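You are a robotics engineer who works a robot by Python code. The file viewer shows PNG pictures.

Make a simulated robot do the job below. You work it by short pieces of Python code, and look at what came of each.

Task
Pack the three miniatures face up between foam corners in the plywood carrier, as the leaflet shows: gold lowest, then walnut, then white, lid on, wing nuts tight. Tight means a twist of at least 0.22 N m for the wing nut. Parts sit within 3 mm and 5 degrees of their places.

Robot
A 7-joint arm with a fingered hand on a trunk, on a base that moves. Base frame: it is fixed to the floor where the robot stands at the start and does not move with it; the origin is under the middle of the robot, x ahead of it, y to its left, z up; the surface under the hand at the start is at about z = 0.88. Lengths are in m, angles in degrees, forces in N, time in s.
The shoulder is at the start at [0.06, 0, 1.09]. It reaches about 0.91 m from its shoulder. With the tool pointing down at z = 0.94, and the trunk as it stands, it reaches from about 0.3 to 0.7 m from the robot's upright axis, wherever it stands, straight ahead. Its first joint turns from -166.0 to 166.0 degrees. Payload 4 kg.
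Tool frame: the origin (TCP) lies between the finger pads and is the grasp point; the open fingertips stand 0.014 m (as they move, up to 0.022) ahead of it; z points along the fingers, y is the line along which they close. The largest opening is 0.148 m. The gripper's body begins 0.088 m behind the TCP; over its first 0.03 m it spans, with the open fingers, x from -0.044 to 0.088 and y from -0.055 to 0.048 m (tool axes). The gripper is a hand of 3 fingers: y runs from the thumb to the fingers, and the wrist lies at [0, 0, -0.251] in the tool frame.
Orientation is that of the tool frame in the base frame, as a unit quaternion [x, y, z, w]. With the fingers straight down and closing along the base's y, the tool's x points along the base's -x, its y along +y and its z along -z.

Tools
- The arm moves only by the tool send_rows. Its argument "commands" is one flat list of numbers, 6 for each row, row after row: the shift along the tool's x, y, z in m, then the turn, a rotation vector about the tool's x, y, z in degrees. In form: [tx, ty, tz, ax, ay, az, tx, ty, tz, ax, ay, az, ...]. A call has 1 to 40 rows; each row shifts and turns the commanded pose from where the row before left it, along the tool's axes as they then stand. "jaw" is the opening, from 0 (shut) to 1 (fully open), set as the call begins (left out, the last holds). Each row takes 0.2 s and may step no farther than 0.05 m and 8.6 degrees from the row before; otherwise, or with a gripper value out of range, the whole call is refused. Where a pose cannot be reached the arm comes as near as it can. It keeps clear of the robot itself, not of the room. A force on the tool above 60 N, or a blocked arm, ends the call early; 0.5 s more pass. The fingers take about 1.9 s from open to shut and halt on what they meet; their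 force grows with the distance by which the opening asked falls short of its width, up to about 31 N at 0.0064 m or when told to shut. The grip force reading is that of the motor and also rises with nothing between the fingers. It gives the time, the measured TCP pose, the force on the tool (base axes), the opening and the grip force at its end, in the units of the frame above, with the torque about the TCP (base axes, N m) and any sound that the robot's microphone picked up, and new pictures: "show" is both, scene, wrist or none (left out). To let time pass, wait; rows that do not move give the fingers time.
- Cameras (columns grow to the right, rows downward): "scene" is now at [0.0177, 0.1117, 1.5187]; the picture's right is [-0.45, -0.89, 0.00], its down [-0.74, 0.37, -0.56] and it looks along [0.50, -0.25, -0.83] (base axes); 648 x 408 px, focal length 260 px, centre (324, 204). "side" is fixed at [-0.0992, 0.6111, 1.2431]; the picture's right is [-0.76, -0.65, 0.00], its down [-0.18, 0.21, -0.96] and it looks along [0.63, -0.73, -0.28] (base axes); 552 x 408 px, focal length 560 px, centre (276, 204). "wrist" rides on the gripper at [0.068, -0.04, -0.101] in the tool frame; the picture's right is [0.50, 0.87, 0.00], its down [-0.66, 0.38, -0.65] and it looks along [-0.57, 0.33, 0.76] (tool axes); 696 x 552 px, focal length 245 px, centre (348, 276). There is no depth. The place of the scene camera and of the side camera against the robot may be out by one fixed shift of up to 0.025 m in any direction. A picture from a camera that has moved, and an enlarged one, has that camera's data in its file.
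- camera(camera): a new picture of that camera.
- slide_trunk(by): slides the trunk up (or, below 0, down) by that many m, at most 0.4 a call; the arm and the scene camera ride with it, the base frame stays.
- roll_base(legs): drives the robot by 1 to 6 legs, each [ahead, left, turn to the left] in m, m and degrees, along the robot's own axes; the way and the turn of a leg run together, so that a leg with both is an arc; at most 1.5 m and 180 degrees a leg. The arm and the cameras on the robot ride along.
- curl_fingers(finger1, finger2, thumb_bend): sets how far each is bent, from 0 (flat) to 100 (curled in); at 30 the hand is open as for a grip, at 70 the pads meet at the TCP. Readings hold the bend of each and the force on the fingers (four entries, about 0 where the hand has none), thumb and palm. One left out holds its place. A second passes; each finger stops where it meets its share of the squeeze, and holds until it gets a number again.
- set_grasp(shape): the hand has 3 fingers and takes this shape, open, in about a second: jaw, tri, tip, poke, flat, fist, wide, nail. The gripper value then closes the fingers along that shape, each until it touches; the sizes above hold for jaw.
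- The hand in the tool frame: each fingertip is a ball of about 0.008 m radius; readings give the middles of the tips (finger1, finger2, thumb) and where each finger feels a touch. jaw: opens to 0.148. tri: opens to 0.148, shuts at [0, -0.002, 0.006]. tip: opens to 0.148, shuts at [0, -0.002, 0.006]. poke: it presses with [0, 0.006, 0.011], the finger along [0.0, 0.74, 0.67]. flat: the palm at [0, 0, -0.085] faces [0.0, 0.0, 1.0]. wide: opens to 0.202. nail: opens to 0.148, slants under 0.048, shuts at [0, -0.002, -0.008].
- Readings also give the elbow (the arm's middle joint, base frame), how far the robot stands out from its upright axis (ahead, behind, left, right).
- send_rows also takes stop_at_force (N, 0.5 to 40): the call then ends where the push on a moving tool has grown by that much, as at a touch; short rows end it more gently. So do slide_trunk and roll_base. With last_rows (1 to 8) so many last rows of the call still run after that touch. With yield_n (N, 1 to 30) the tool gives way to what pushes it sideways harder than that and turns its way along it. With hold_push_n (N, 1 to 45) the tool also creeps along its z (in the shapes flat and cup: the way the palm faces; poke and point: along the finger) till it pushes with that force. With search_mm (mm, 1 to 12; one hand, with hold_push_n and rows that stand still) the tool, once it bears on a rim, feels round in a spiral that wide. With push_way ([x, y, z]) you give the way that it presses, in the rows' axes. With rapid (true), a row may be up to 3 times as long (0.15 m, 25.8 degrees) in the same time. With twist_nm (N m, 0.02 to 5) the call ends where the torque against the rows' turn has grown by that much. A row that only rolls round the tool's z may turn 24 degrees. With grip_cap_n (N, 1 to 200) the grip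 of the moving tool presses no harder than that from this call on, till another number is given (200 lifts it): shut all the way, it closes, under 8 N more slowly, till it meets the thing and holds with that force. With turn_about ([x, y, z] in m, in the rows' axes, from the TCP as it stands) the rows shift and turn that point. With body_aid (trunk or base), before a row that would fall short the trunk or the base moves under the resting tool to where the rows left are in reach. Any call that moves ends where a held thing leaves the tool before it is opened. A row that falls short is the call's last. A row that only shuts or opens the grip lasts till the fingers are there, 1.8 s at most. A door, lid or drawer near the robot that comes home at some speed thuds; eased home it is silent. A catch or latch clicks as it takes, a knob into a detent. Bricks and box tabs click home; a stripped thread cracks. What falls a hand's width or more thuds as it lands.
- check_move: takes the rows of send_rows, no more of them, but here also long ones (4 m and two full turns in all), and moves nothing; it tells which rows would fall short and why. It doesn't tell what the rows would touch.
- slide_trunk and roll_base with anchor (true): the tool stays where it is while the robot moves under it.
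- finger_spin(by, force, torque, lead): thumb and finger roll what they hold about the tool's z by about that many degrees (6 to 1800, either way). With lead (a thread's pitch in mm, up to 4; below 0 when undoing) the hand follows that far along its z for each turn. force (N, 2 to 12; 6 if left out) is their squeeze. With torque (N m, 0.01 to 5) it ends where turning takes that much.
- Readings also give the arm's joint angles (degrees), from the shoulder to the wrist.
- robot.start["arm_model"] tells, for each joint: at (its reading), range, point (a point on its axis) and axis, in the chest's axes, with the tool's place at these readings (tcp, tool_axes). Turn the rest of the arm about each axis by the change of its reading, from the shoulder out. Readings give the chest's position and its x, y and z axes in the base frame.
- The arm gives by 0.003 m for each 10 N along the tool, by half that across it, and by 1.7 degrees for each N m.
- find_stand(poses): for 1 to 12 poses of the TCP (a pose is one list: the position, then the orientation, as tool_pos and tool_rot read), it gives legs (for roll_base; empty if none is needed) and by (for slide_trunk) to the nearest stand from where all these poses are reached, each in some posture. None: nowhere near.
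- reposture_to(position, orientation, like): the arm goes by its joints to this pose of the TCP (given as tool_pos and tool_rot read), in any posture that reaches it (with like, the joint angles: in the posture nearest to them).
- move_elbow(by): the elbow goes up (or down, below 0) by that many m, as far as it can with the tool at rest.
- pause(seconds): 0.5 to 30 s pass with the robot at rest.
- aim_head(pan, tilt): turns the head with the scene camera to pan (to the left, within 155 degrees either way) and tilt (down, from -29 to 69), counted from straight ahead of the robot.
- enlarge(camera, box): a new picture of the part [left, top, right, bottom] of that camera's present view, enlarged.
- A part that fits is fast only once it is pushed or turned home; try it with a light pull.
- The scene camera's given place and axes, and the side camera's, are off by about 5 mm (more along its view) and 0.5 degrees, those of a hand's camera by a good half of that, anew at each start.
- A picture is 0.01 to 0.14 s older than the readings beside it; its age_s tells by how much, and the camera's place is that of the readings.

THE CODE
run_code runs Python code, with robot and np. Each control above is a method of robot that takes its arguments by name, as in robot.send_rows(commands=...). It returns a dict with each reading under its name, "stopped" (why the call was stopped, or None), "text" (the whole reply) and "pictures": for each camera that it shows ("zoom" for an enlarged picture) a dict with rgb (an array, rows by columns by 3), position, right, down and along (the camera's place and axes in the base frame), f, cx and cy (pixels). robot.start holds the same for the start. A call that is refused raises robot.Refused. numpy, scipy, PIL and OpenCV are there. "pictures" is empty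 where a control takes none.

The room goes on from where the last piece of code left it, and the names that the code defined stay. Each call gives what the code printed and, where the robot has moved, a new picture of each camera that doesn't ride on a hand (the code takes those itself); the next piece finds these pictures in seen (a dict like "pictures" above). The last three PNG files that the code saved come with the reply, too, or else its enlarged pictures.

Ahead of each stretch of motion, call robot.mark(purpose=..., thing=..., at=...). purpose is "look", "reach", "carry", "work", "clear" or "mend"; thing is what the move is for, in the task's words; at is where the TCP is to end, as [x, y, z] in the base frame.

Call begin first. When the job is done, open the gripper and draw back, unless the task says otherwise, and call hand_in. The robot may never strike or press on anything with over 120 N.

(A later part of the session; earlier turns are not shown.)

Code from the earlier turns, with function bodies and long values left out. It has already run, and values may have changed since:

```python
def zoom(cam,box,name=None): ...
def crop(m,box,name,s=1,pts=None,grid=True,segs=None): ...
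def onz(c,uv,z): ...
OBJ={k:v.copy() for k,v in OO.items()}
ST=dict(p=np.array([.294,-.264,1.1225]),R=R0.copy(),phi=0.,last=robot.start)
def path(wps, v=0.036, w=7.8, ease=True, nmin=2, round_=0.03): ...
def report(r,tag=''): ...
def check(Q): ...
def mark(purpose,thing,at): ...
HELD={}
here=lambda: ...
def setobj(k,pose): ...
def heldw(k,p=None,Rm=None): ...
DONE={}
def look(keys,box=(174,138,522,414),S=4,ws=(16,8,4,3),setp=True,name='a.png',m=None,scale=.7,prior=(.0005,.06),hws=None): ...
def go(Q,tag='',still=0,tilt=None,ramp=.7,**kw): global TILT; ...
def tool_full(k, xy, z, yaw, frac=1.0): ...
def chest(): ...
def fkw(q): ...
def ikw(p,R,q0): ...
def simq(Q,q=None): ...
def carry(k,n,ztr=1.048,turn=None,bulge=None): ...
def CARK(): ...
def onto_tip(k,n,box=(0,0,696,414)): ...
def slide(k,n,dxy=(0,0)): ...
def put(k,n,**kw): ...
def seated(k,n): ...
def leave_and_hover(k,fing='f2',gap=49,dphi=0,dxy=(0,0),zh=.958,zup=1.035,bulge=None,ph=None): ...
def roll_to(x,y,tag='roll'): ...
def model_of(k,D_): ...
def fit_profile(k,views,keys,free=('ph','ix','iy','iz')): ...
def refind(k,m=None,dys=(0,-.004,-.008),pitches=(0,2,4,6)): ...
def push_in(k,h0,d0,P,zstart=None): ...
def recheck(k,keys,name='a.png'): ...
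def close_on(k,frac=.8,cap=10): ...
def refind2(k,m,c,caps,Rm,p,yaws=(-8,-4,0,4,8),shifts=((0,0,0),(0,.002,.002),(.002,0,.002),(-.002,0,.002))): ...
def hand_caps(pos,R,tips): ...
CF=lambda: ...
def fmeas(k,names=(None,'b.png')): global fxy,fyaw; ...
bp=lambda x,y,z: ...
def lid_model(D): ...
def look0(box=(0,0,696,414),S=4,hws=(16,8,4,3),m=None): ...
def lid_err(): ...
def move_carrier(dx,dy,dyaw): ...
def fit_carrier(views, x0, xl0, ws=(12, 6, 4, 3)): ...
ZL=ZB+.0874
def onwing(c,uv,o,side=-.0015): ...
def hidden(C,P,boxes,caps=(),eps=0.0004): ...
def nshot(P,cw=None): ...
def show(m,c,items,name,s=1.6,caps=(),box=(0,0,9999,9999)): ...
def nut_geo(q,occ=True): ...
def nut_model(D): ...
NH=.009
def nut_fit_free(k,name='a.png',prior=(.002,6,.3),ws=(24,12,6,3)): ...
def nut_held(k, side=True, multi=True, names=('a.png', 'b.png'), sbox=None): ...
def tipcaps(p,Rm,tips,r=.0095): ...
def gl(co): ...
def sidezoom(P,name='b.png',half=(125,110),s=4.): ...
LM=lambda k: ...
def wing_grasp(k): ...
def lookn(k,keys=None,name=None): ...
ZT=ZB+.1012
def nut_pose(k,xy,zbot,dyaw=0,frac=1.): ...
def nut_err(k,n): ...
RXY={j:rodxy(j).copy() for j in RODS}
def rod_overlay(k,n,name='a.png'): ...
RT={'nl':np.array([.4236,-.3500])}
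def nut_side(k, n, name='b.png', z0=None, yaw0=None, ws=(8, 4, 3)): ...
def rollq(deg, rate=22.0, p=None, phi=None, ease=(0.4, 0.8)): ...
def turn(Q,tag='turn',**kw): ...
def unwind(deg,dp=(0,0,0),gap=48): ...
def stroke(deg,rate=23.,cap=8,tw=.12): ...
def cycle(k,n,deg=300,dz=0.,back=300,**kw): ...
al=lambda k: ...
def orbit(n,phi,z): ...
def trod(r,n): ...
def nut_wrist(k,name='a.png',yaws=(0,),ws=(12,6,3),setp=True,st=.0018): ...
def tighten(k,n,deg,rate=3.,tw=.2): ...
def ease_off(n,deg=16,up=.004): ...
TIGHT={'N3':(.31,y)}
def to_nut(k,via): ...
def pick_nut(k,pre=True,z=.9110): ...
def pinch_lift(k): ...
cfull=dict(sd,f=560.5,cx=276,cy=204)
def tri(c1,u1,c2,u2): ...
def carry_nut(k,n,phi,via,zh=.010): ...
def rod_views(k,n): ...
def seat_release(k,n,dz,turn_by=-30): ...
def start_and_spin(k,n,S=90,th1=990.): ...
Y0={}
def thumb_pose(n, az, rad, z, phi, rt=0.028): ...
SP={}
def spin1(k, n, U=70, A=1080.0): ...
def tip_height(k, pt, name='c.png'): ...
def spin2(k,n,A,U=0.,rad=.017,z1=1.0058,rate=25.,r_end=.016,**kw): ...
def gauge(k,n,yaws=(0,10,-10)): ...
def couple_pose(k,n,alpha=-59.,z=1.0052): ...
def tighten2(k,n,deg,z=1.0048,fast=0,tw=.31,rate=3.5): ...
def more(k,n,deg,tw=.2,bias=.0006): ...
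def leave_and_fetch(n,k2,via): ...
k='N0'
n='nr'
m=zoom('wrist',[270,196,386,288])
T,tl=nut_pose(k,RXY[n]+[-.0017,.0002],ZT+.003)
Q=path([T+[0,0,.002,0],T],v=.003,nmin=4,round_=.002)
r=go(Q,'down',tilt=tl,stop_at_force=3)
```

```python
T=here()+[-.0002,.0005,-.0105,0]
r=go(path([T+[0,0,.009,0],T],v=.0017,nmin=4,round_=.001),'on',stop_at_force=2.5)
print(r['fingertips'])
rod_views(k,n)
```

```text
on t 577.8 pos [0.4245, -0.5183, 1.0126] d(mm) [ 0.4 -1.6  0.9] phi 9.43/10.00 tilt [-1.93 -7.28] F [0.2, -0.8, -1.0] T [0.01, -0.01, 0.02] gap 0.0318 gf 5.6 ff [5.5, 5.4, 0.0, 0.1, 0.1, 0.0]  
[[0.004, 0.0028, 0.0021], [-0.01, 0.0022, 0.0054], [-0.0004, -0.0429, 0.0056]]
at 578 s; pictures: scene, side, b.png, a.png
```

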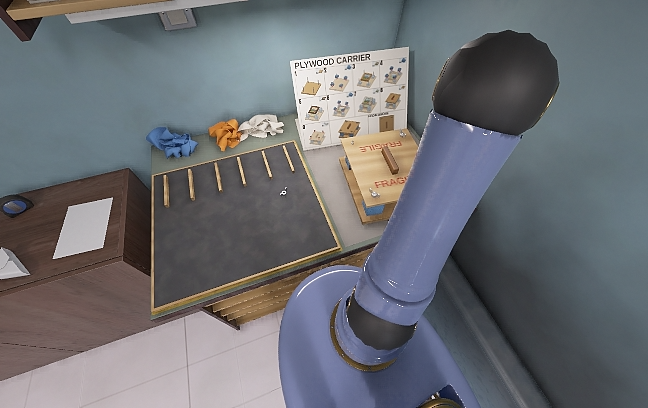

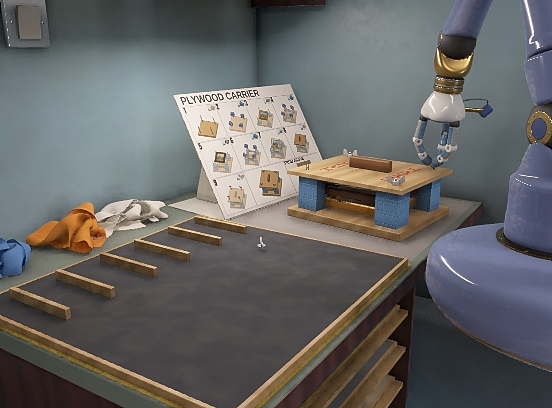

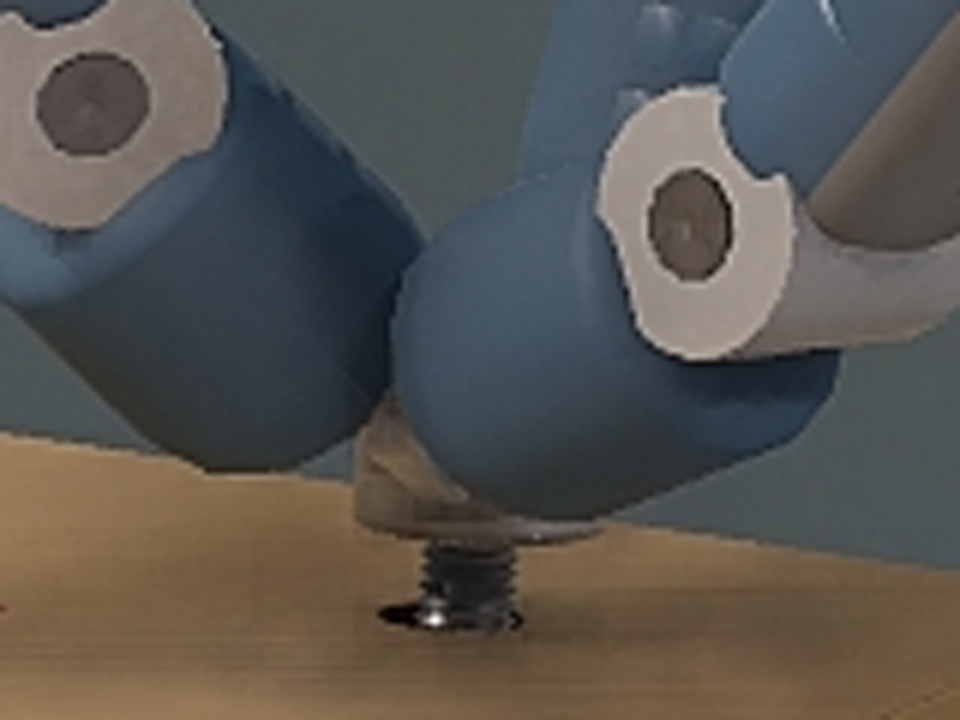

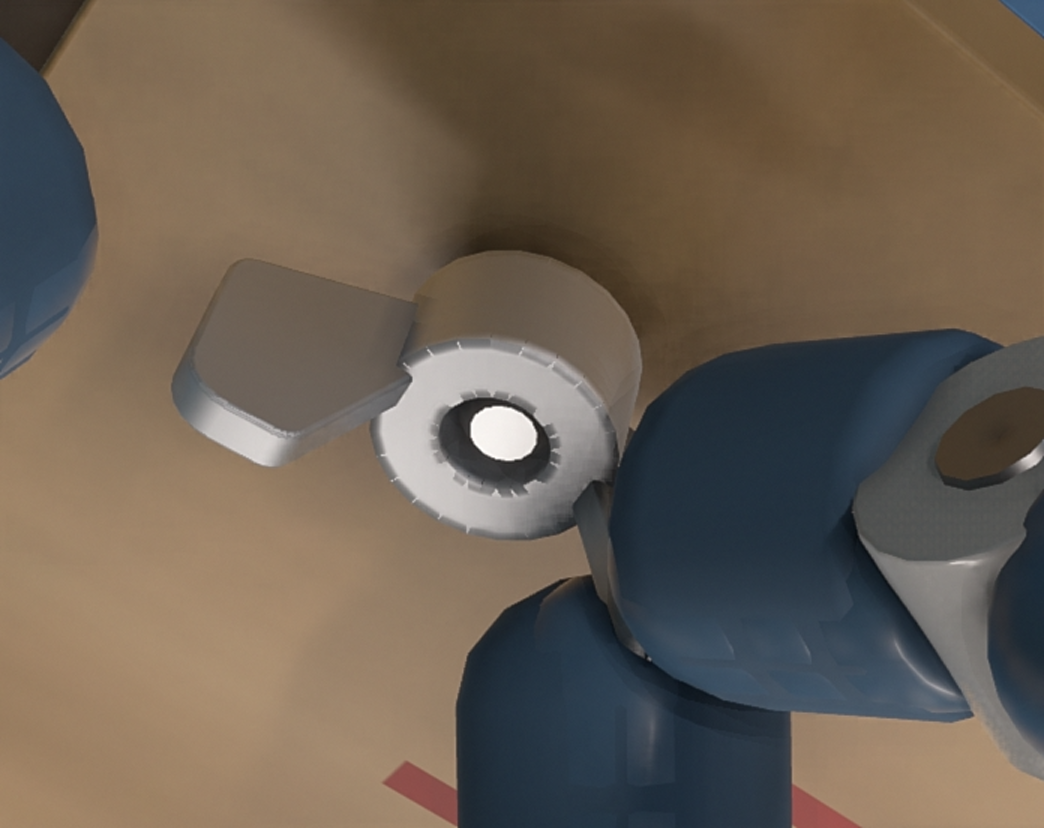

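```python
def release_centre(k,n,alpha=60):
    ST['pm']=ST['p'].copy(); ST['Rm']=ST['R'].copy(); tw,yaw,tl_,Rw=heldw(k); RT[n]=(tw[:2]+RXY[n])/2; print('rod',RT[n],tw[:2]-RXY[n],'yaw',yaw)
    HELD.pop(k); OBJ[k]=np.r_[RT[n],ZT-.0004,yaw]; DONE[k]=5
    T=np.r_[RT[n],1.0072,ST['phi']+((alpha-al(k)+90)%180-90)]
    mark('reach','wing nut',T)
    Q=[here()]+list(path([T],v=.003,w=6,nmin=4))
    r=go(Q,'centre',tilt=(0,0),ramp=1.,jaw=60/148)
    return gauge(k,n,yaws=(0,8,-8))
pt,h=release_centre(k,n); print(ST['last']['joint angles'])
```

```text
rod [ 0.4284 -0.5276] [-0.0006  0.0004] yaw -82.5697814834897
centre t 580.0 pos [0.428, -0.5283, 1.0072] d(mm) [-0.4 -0.7  0. ] phi -22.96/-22.57 tilt [-0.22  0.05] F [1.1, -0.4, -0.2] T [0.01, 0.02, 0.03] gap 0.0592 gf 0.0 ff [0.0, 0.0, 0.0, 0.0, 0.1, 0.1]  
 wrist: inl 166 / 212 tool vs read [-0.23 -0.38 -0.07] tool off nut [-0.63 -1.06  6.03] vs cmd [-0.6 -1.1 -0.1] yaw -81.3 alpha 58.7
[[-33.1 -18.7  -0.2]
 [  3.4  36.8  -0.2]
 [ 33.2 -21.5   0.4]]
 tip over hub 0.3 mm, r 2.0, score 9.0
 side: n 17 inl 0.71 lat -0.31 gap to lid 4.44 yaw -82.3
[41.5, 25.8, -19.4, 105.2, 10.5, 50.8, -117.8]
at 580 s; pictures: scene, side, a.png, c.png, b.png
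```

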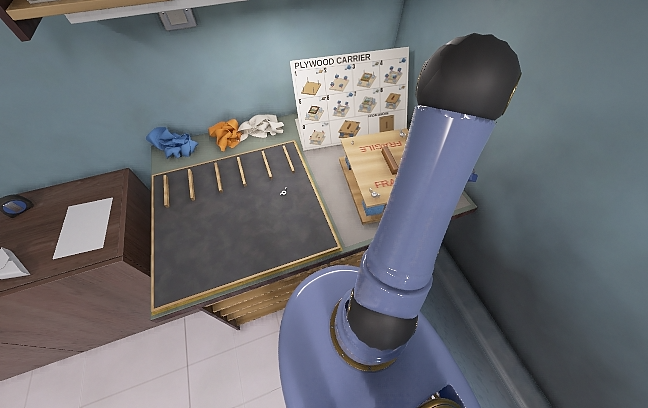

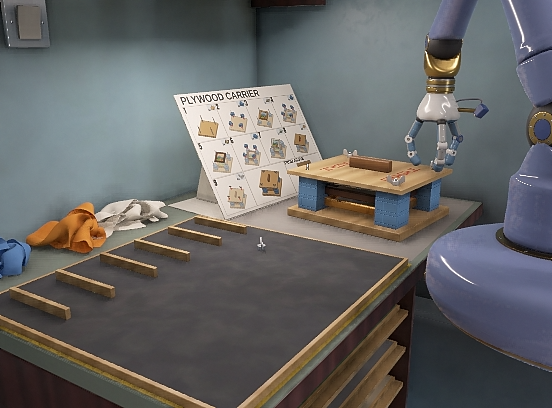

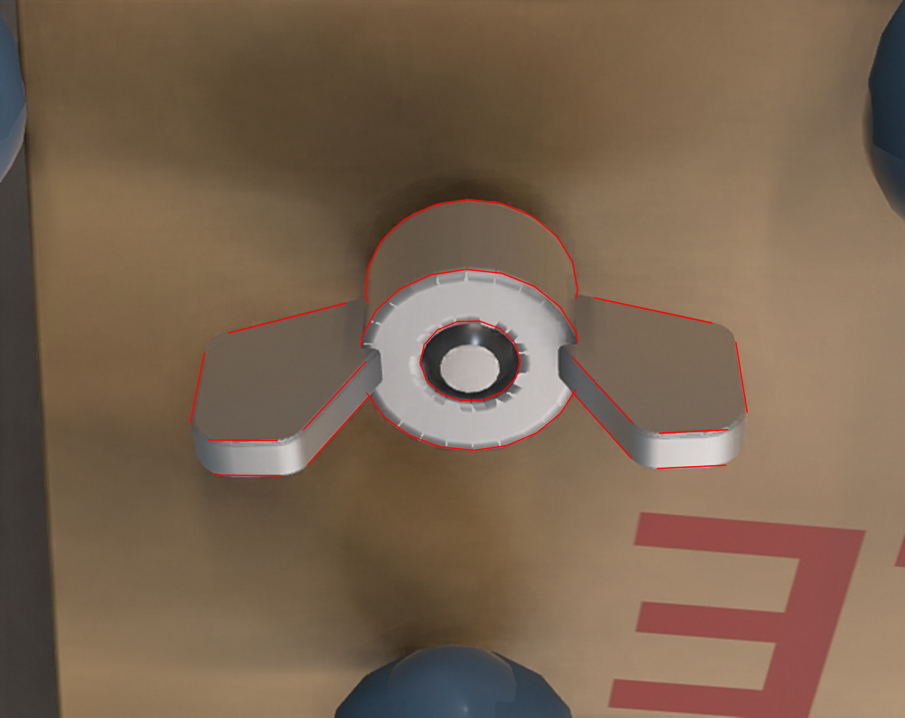

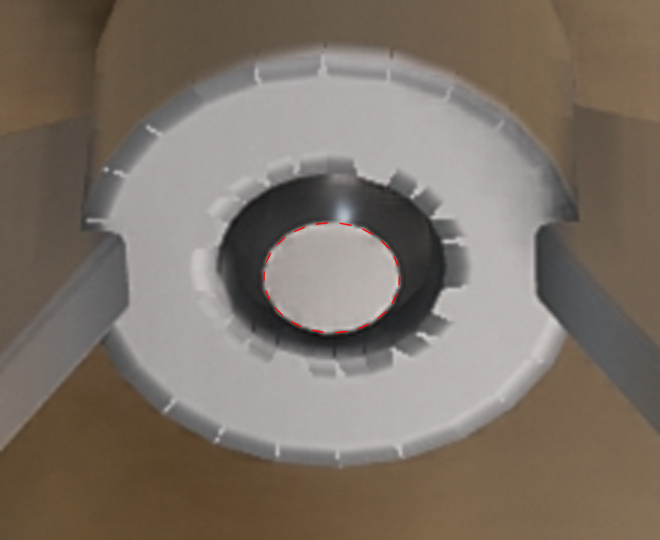

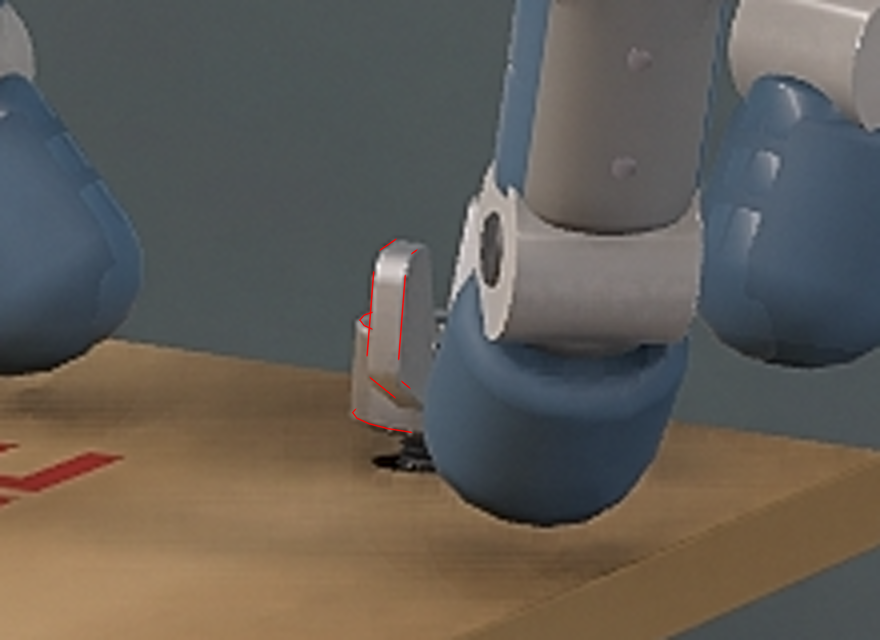

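```python
def start(k,n,S=80):
    mark('work','wing nut',ST['p']); Y0[k]=OBJ[k][3]; ph0=ST['phi']
    r=turn([here()]+rollq(S,rate=18,ease=(.5,)),'start',jaw=10/148,grip_cap_n=8,twist_nm=.12)
    OBJ[k][3]-=ph0-ST['phi']; return r
def spinA(k,n,A=709.,U=0.,rad=.0173,z0=1.0085,z1=1.007):
    a0=al(k)%180; ph0=ST['phi']; az0=ph0-90; N=int(np.ceil((A-125)/27))
    ths=[8,28,55]+list(np.linspace(85,A-40,N+1))+[A-16,A]; rads=[.0255,.0215,.0185]+[rad]*(N+1)+[.0168,.0165]
    Q=[here()]+[thumb_pose(n,az0-t,r_,z0+(z1-z0)*t/A,ph0+min(U,8.*(i+1))) for i,(t,r_) in enumerate(zip(ths,rads))]
    c_=check(np.array(Q)); print(len(Q),c_); assert 'every row' in c_
    r=go(Q,'spin',jaw=39/148,grip_cap_n=30); print(r['fingertips'],r.get('touch'),r['joint angles'])
    SP['az']=az0-A; OBJ[k][3]-=A-90+35-a0; OBJ[k][2]=ZT-.0004-(Y0[k]-OBJ[k][3])/360*.001
    pt,h=gauge(k,n); print('turned %.0f, by the tip %.0f'%(Y0[k]-OBJ[k][3],(h-.3)*360)); return r,pt
ST['p']=ST['p']+[-.0003,-.0006,0]
r=start(k,n)
if not r['stopped']: r,pt=spinA(k,n)
```

```text
start t 582.9 pos [0.4267, -0.5282, 1.0079] d(mm) [-1.4  0.   0.7] phi -103.32/-102.57 tilt [0.04 0.32] F [-3.1, 1.3, 0.5] T [-0.04, 0.03, 0.01] gap 0.0133 gf 7.7 ff [7.0, 6.8, 0.0, 0.0, 5.0, 0.0]  
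  phi -102.6 q7 -46.6 [[0.0137, 0.005, 0.0046], [-0.0108, 0.0065, 0.0054], [0.0, -0.0118, 0.0049]] [[0.0078, 0.0071, 0.0049], [-0.0061, 0.0038, 0.0065], [-0.001, -0.0072, 0.0064]]
29 every row is in reach
spin t 590.2 pos [0.4403, -0.5332, 1.0056] d(mm) [ 1.1  0.1 -1.4] phi -102.91/-102.57 tilt [0.02 0.16] F [0.2, -2.4, 0.2] T [-0.01, 0.04, 0.03] gap 0.0403 gf 0.1 ff [0.0, 0.0, 0.1, 0.0, 1.9, 0.1]  
[[0.0237, 0.0139, 0.0055], [-0.0236, 0.0135, 0.0058], [0.0002, -0.0302, 0.0073]] [None, None, [0.0056, -0.0293, 0.0076]] [28.4, 31.0, -36.8, 102.5, 22.4, 54.0, -46.7]
 wrist: inl 150 / 203 tool vs read [-0.73 -0.72  0.1 ] tool off nut [11.17 -6.3   6.48] vs cmd [ 0.3 -0.7 -1.3] yaw -747.6 alpha -75.0
[[ 20.3  26.    1. ]
 [ 31.8 -19.8   0.6]
 [-16.5  -7.8  -0.8]]
 tip over hub 2.1 mm, r 2.0, score 3.3
 side: n 49 inl 0.67 lat -0.00 gap to lid 2.49 yaw -747.6
turned 666, by the tip 648
at 590 s; pictures: scene, side, a.png, c.png, b.png
```

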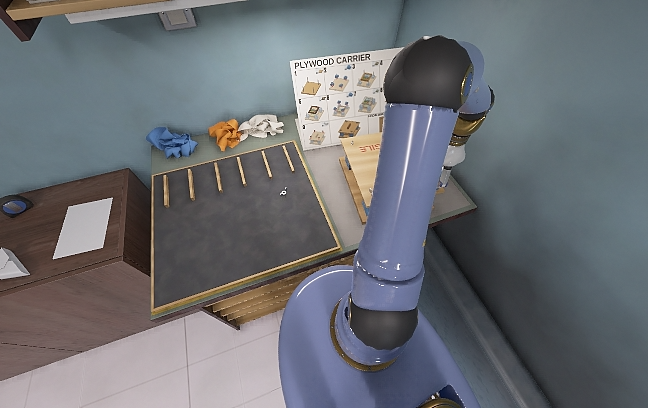

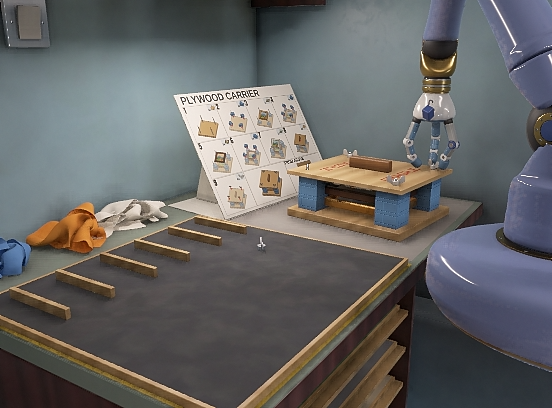

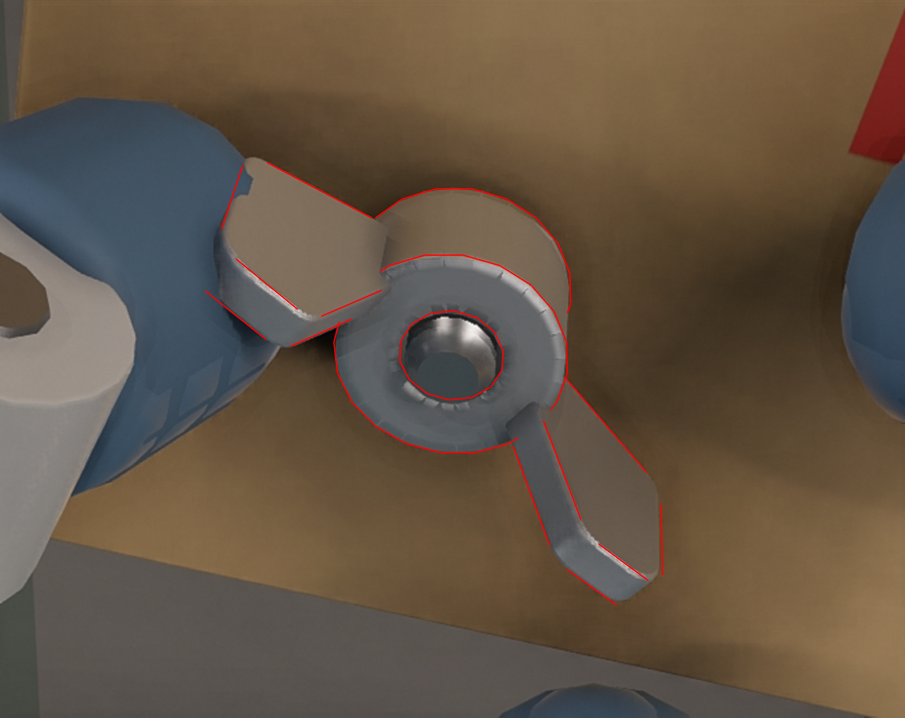

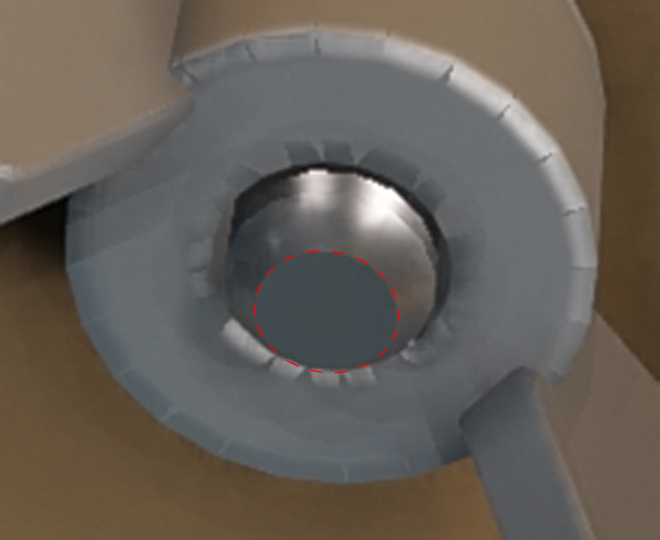

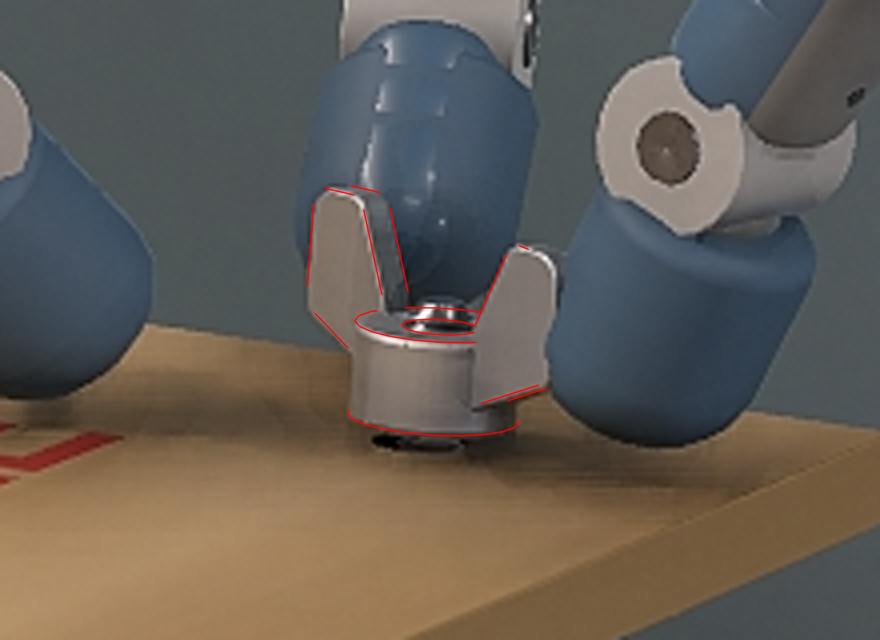

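```python
print(ST['last']['elbow'])
ST['p']=ST['p']+[.0002,-.0003,-.0005]
r=spin2(k,n,720.,rad=.0168,z1=1.0056,rate=27.,r_end=.016)
OBJ[k][3]-=720; OBJ[k][2]=ZT-.0004-(Y0[k]-OBJ[k][3])/360*.001
pt,h=gauge(k,n); print('turned %.0f, by the tip %.0f'%(Y0[k]-OBJ[k][3],(h-.3)*360))
```

```text
[0.2864, -0.2956, 1.4196]
29 every row is in reach
spin t 596.5 pos [0.4402, -0.5335, 1.006] d(mm) [ 0.5 -0.2  0.4] phi -102.91/-102.57 tilt [0.02 0.16] F [-0.3, -2.1, 0.2] T [-0.02, 0.0, 0.06] gap 0.041 gf 0.0 ff [0.0, 0.1, 0.1, 0.1, 2.1, 0.0]  
[[0.0237, 0.0139, 0.0055], [-0.0236, 0.0135, 0.0058], [-0.0001, -0.0313, 0.0068]] [None, None, [0.0066, -0.0289, 0.0068]] [28.4, 30.9, -36.8, 102.4, 22.2, 54.1, -46.6]
 wrist: inl 136 / 186 tool vs read [-0.84 -0.81  0.12] tool off nut [10.96 -6.69  8.87] vs cmd [-0.4 -1.   0.5] yaw -1465.9 alpha -76.6
[[ 21.   25.    3.4]
 [ 31.2 -21.2   3. ]
 [-17.7  -8.3   2.1]]
 tip over hub -1.0 mm, r 2.1, score 3.0
 side: n 50 inl 0.72 lat -0.02 gap to lid 0.72 yaw -1465.6
turned 1385, by the tip -468
at 596 s; pictures: scene, side, a.png, c.png, b.png
```

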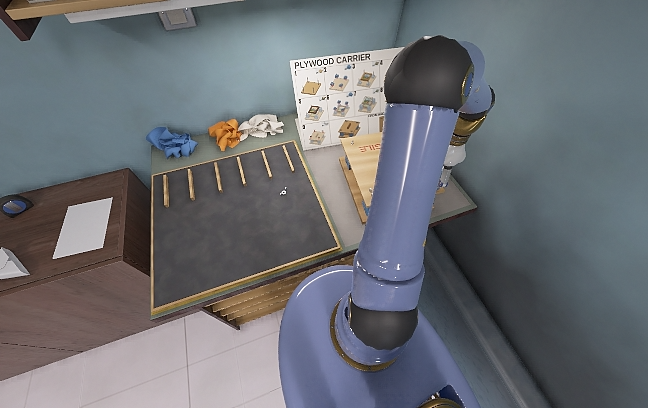

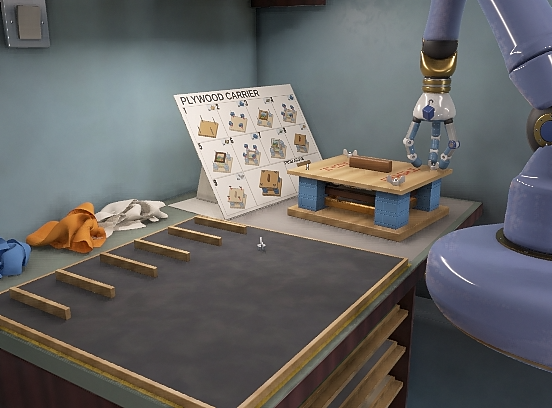

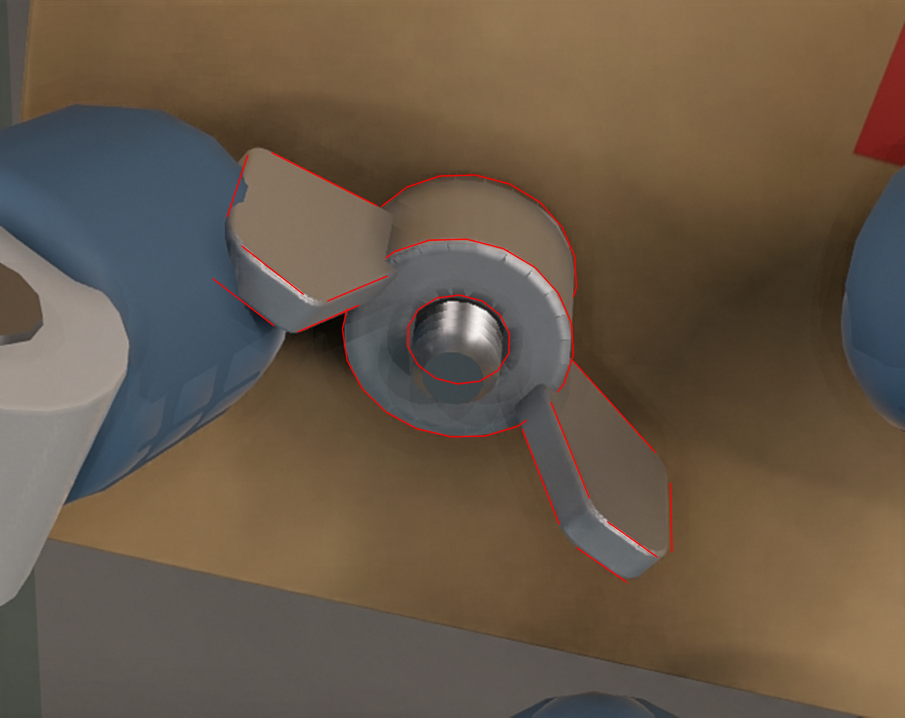

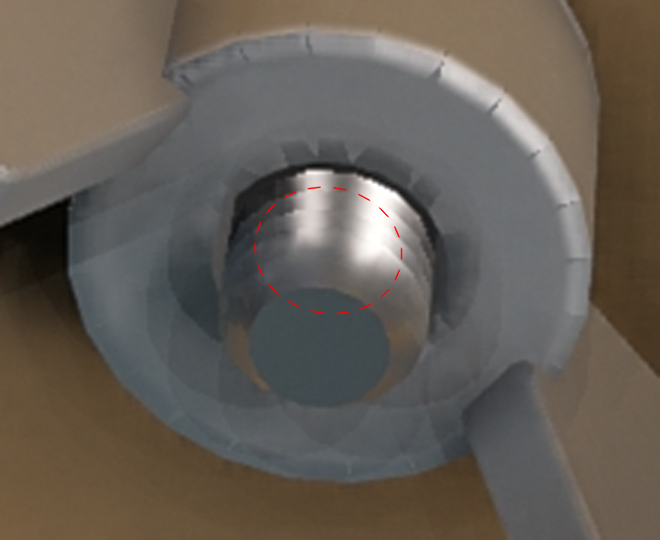

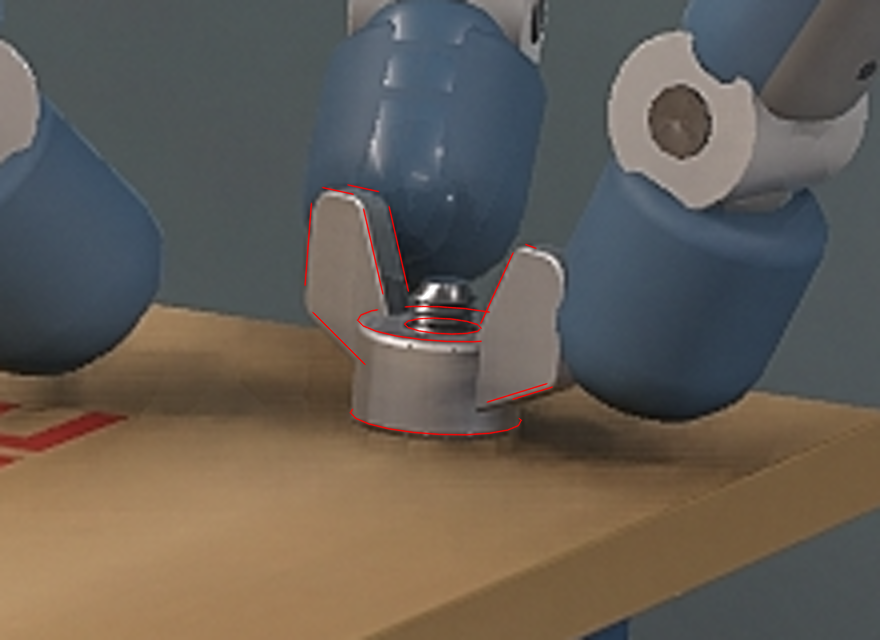

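```python
r=robot.curl_fingers(finger1=71.5,thumb_bend=59.5); report(r,'curl'); print(r['fingertips'],r.get('touch'),r['bend'])
pt=nut_wrist(k,setp=False,yaws=(0,-8,-16)); print(np.round(ST['tipsn'],1),'turned %.0f'%(Y0[k]-OBJ[k][3]))
```

```text
curl t 597.8 pos [0.4402, -0.5326, 1.007] d(mm) [0.5 0.7 1.4] phi -102.91/-102.57 tilt [0.02 0.16] F [-0.3, 0.3, 0.5] T [0.03, 0.02, 0.02] gap 0.0157 gf 1.6 ff [1.7, 0.1, 0.0, 0.1, 1.3, 0.0]  
[[0.0036, 0.0028, 0.0049], [-0.0236, 0.0135, 0.0058], [-0.0001, -0.0281, 0.0072]] [[-0.0013, -0.0007, 0.0049], None, [0.0056, -0.0247, 0.0065]] [71.0, 59.0, 60.0]
 wrist: inl 103 / 137 tool vs read [ 0.03 -0.21 -0.02] tool off nut [11.82 -5.19  9.74] vs cmd [0.5 0.5 1.4] yaw -1476.5 alpha -66.1
[[ 13.7   7.3   4.8]
 [ 34.4 -13.4   3.8]
 [-13.2  -8.4   2.6]] turned 1395
at 598 s; pictures: scene, side, a.png
```

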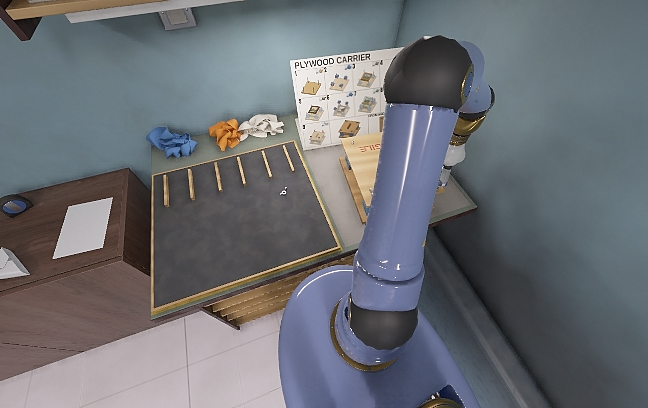

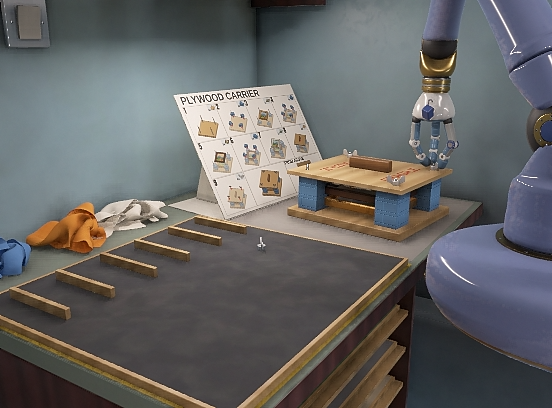

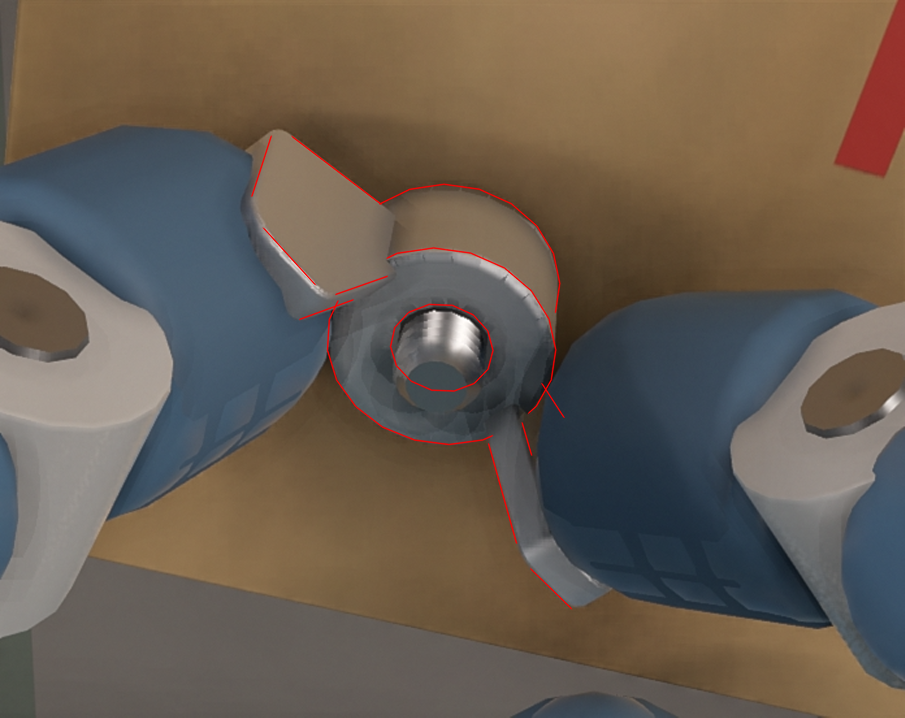

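```python
def tighten3(k,n,total=1551.,z=1.0048,tw=.42):
    done=Y0[k]-OBJ[k][3]; a0=al(k); deg=total-done+(a0+79); fast=max(0,1455-done)
    angs=[4.]; 
    while angs[-1]<deg-1e-6: angs.append(angs[-1]+np.interp(angs[-1],[fast-8,fast+10,deg-30,deg],[8,5,3.5,3]))
    angs=np.array(angs)*deg/angs[-1]; p0=here(); e=p0-orbit(n,p0[3],z)
    Q=[orbit(n,p0[3]-a,z)+e*max(0,1-(i+1)/4) for i,a in enumerate(angs)]; c_=check(np.array(Q)); print(len(Q),'deg',deg,c_); assert 'every row' in c_ and len(Q)<=40
    r=turn(Q,'tighten',twist_nm=tw); OBJ[k][3]=OBJ[k][3]-(p0[3]-ST['phi'])+(a0+78); OBJ[k][2]=ZL+NH+.0002
    nut_wrist(k,setp=False,yaws=(0,6,-6)); print(np.round(ST['tipsn'],1)); ff=r['finger forces']
    print('  twist about the rod %.3f, from fingers %.3f, turned %.0f'%(trod(r,n),(ff[0]*abs(ST['tipsn'][0,0])+ff[4]*abs(ST['tipsn'][2,0]))/1e3,Y0[k]-OBJ[k][3])); return r
ST['p']=ST['p']+[.0001,0,.0005]
r=tighten3(k,n)
```

```text
35 deg 168.69011694576034 every row is in reach
tighten t 600.2 pos [0.4276, -0.5393, 1.0039] d(mm) [ 11.4 -15.   -0.9] phi -164.02/-271.26 tilt [ 0.13 -0.1 ] F [1.4, -0.7, -0.1] T [0.03, 0.0, -0.01] gap 0.0183 gf 0.2 ff [0.3, 0.0, 0.1, 0.0, 0.0, 0.1] STOP stopped in row 10: the held thing left the tool; the commanded pose is now the measured one
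  phi -164.0 q7 4.5 [[0.007, 0.0036, 0.0041], [-0.0236, 0.0135, 0.0058], [0.0002, -0.0288, 0.0059]] [[0.0004, 0.001, 0.0047], None, None]
 wrist: inl 131 / 175 tool vs read [ 0.75 -0.76  0.06] tool off nut [ -0.05 -12.44   7.06] vs cmd [ 0.8 -0.8  0.1] yaw -1536.9 alpha -67.1
[[ 13.    9.3   3. ]
 [ 33.9 -15.1   1.1]
 [-14.3  -9.5   1.2]]
  twist about the rod 0.007, from fingers 0.004, turned 1456
at 600 s; pictures: scene, side, a.png
```

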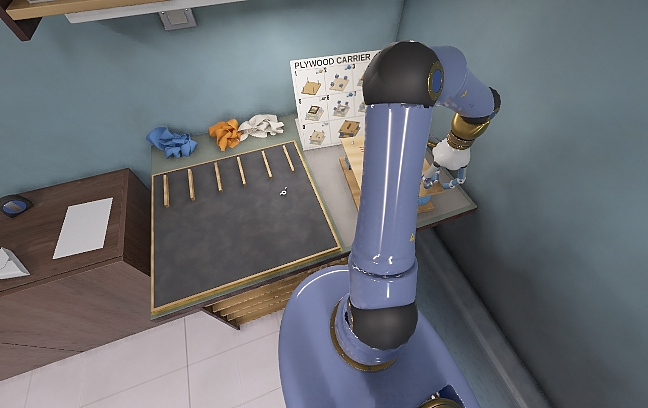

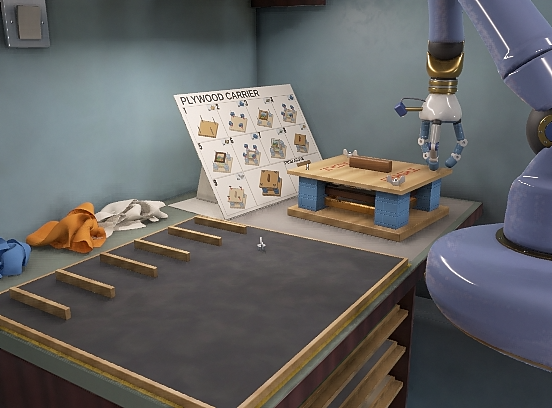

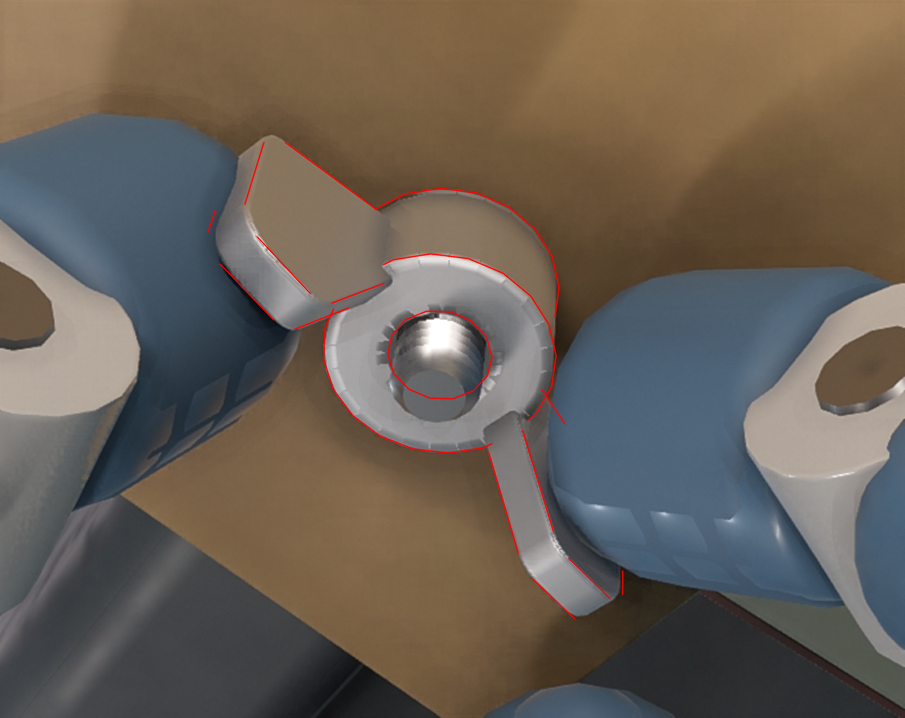

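```python
RT[n]=(RT[n]+np.array([.4277,-.5269]))/2; OBJ[k][:2]=RT[n]
r=tighten3(k,n); print(r['joint angles'],r['elbow'])
```

```text
27 deg 107.24452628821905 every row is in reach
tighten t 607.7 pos [0.4177, -0.5241, 1.0055] d(mm) [ 1.8 -0.1  0.7] phi -270.73/-271.26 tilt [ 0.24 -0.08] F [0.3, 1.4, 3.1] T [-0.02, -0.02, 0.37] gap 0.0178 gf 11.7 ff [11.0, 0.1, 0.0, 0.0, 12.4, 0.1]  
  phi -271.3 q7 96.8 [[0.007, 0.0037, 0.0074], [-0.0236, 0.0135, 0.0058], [0.0002, -0.0284, 0.0067]] [[0.0021, 0.0033, 0.0069], None, [0.0047, -0.0275, 0.0043]]
 wrist: inl 90 / 156 tool vs read [-1.73  0.69  0.09] tool off nut [-12.08   3.85   8.69] vs cmd [0.1 0.5 0.8] yaw -1632.1 alpha -79.2
[[ 14.9   6.3   1.2]
 [ 30.4 -21.8   3. ]
 [-15.3  -6.6   2. ]]
  twist about the rod 0.352, from fingers 0.353, turned 1551
[6.0, 47.6, -73.9, 107.8, 51.0, 66.6, 96.8] [0.3552, -0.2246, 1.366]
at 608 s; pictures: scene, side, a.png
```

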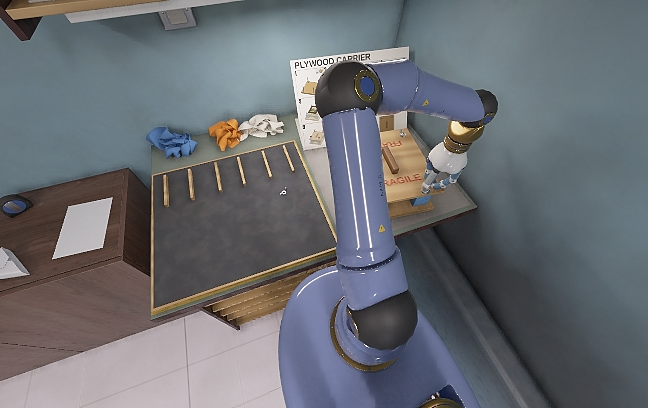

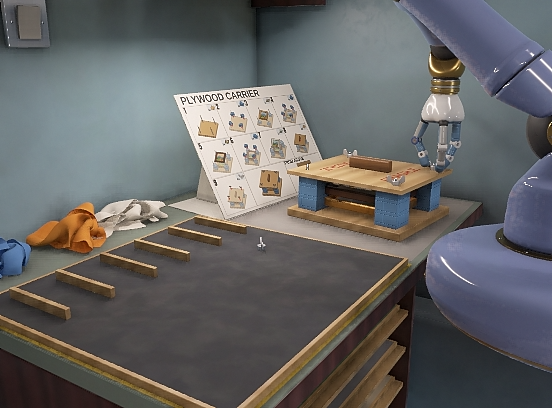

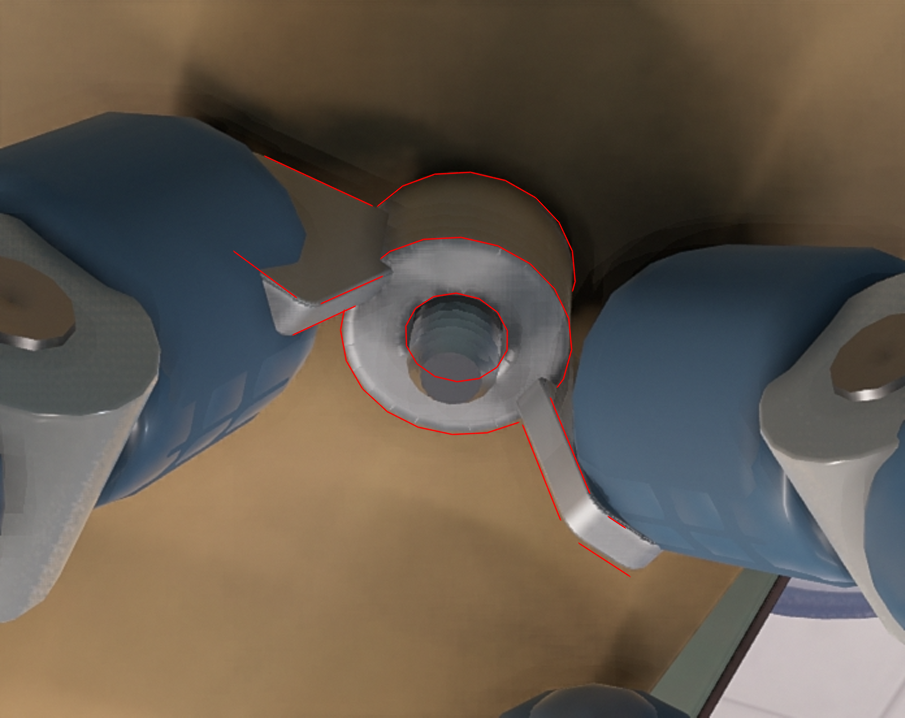

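```python
TIGHT[k]=(.35,OBJ[k][3])
print('slat ends',[np.round(onz(cfull,np.array(u,float),.8927),3) for u in ((246,233),(220,246),(189,260))])
r=leave_and_fetch(n,'N1',None)
z,y=nut_side(k,n)
k='N1'; n='fl'; OBJ[k][3]+=180; PHREF=-131
def to_nut(k,via):
    xy,ph=wing_grasp(k); ph=ph+360*round((PHREF-ph)/360); T=np.r_[xy,.936,ph]
    mark('reach','wing nut',np.r_[xy,.911])
    W=[np.r_[v,ST['phi']+(ph-ST['phi'])*f] for v,f in via]+[np.r_[xy-[.002,.006],.975,ph],T]
    Q=path(W,v=.036,w=8.2,round_=.05); c_=check(Q); print(len(Q),c_,simq(Q))
    assert 'every row' in c_
    r=go(Q,'to '+k,tilt=(0,0),jaw=70/148,grip_cap_n=12); print(r['joint angles'])
    look(LM(k)+['lid'],box=(0,0,696,414),name='c.png',scale=.4); ps=nut_fit_free(k); o=OBJ[k].copy(); setobj(k,ps); print(' nut',OBJ[k],'moved',np.round((OBJ[k]-o)*[1e3,1e3,1e3,1],1))
to_nut(k,[((.455,-.45,1.06),.2),((.535,-.2,1.055),.8)])
```

```text
slat ends [array([ 0.64 , -0.147,  0.893]), array([ 0.626, -0.062,  0.893]), array([0.617, 0.022, 0.893])]
off t 609.2 pos [0.4165, -0.5264, 1.0375] d(mm) [1.1 1.  0.7] phi -255.78/-255.26 tilt [0.32 0.04] F [0.3, -0.1, 0.2] T [0.0, 0.01, -0.01] gap 0.0734 gf 0.0 ff [0.0, 0.0, 0.0, 0.0, 0.1, 0.1]  
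 side: n 62 inl 0.77 lat 0.16 gap to lid 0.47 yaw -1630.7
19 every row is in reach (array([-30.,  43., -40., 100.,  35.,  50.,  30.]), 0.0)
to N1 t 613.5 pos [0.5644, -0.1053, 0.937] d(mm) [ 4.4 -2.3  1. ] phi -131.74/-131.50 tilt [0.21 0.09] F [-0.4, -0.6, 0.3] T [0.01, 0.01, 0.0] gap 0.0709 gf 0.0 ff [0.0, 0.0, 0.0, 0.1, 0.1, 0.0]  
[-29.9, 44.3, -41.6, 99.0, 36.9, 51.2, 28.9]
 locate n 90 inl 0.98 med 0.10 d [-0.23 -0.29 -0.16] [-0.    0.02 -0.01] sd [0.29 0.25 0.28] [0.048 0.044 0.034]
 tool [ 0.5638 -0.1047  0.9366] vs cmd [ 3.83 -1.73  0.57] vs read [-0.3 -0.3 -0.2] phi -131.79/-131.50 tilt [0.33 0.01]
 fit N1 n 182 inl 0.81 d [ 0.63 -0.78 -0.24] [-0.07  0.06 -0.54] sd [0.05 0.11 0.22] [0.17 0.17 0.15]
 nut [  0.5541  -0.098    0.9016 137.9578] moved [ 0.6 -0.8 -0.2 -0.5]
at 613 s; pictures: scene, side, b.png, c.png, a.png
```

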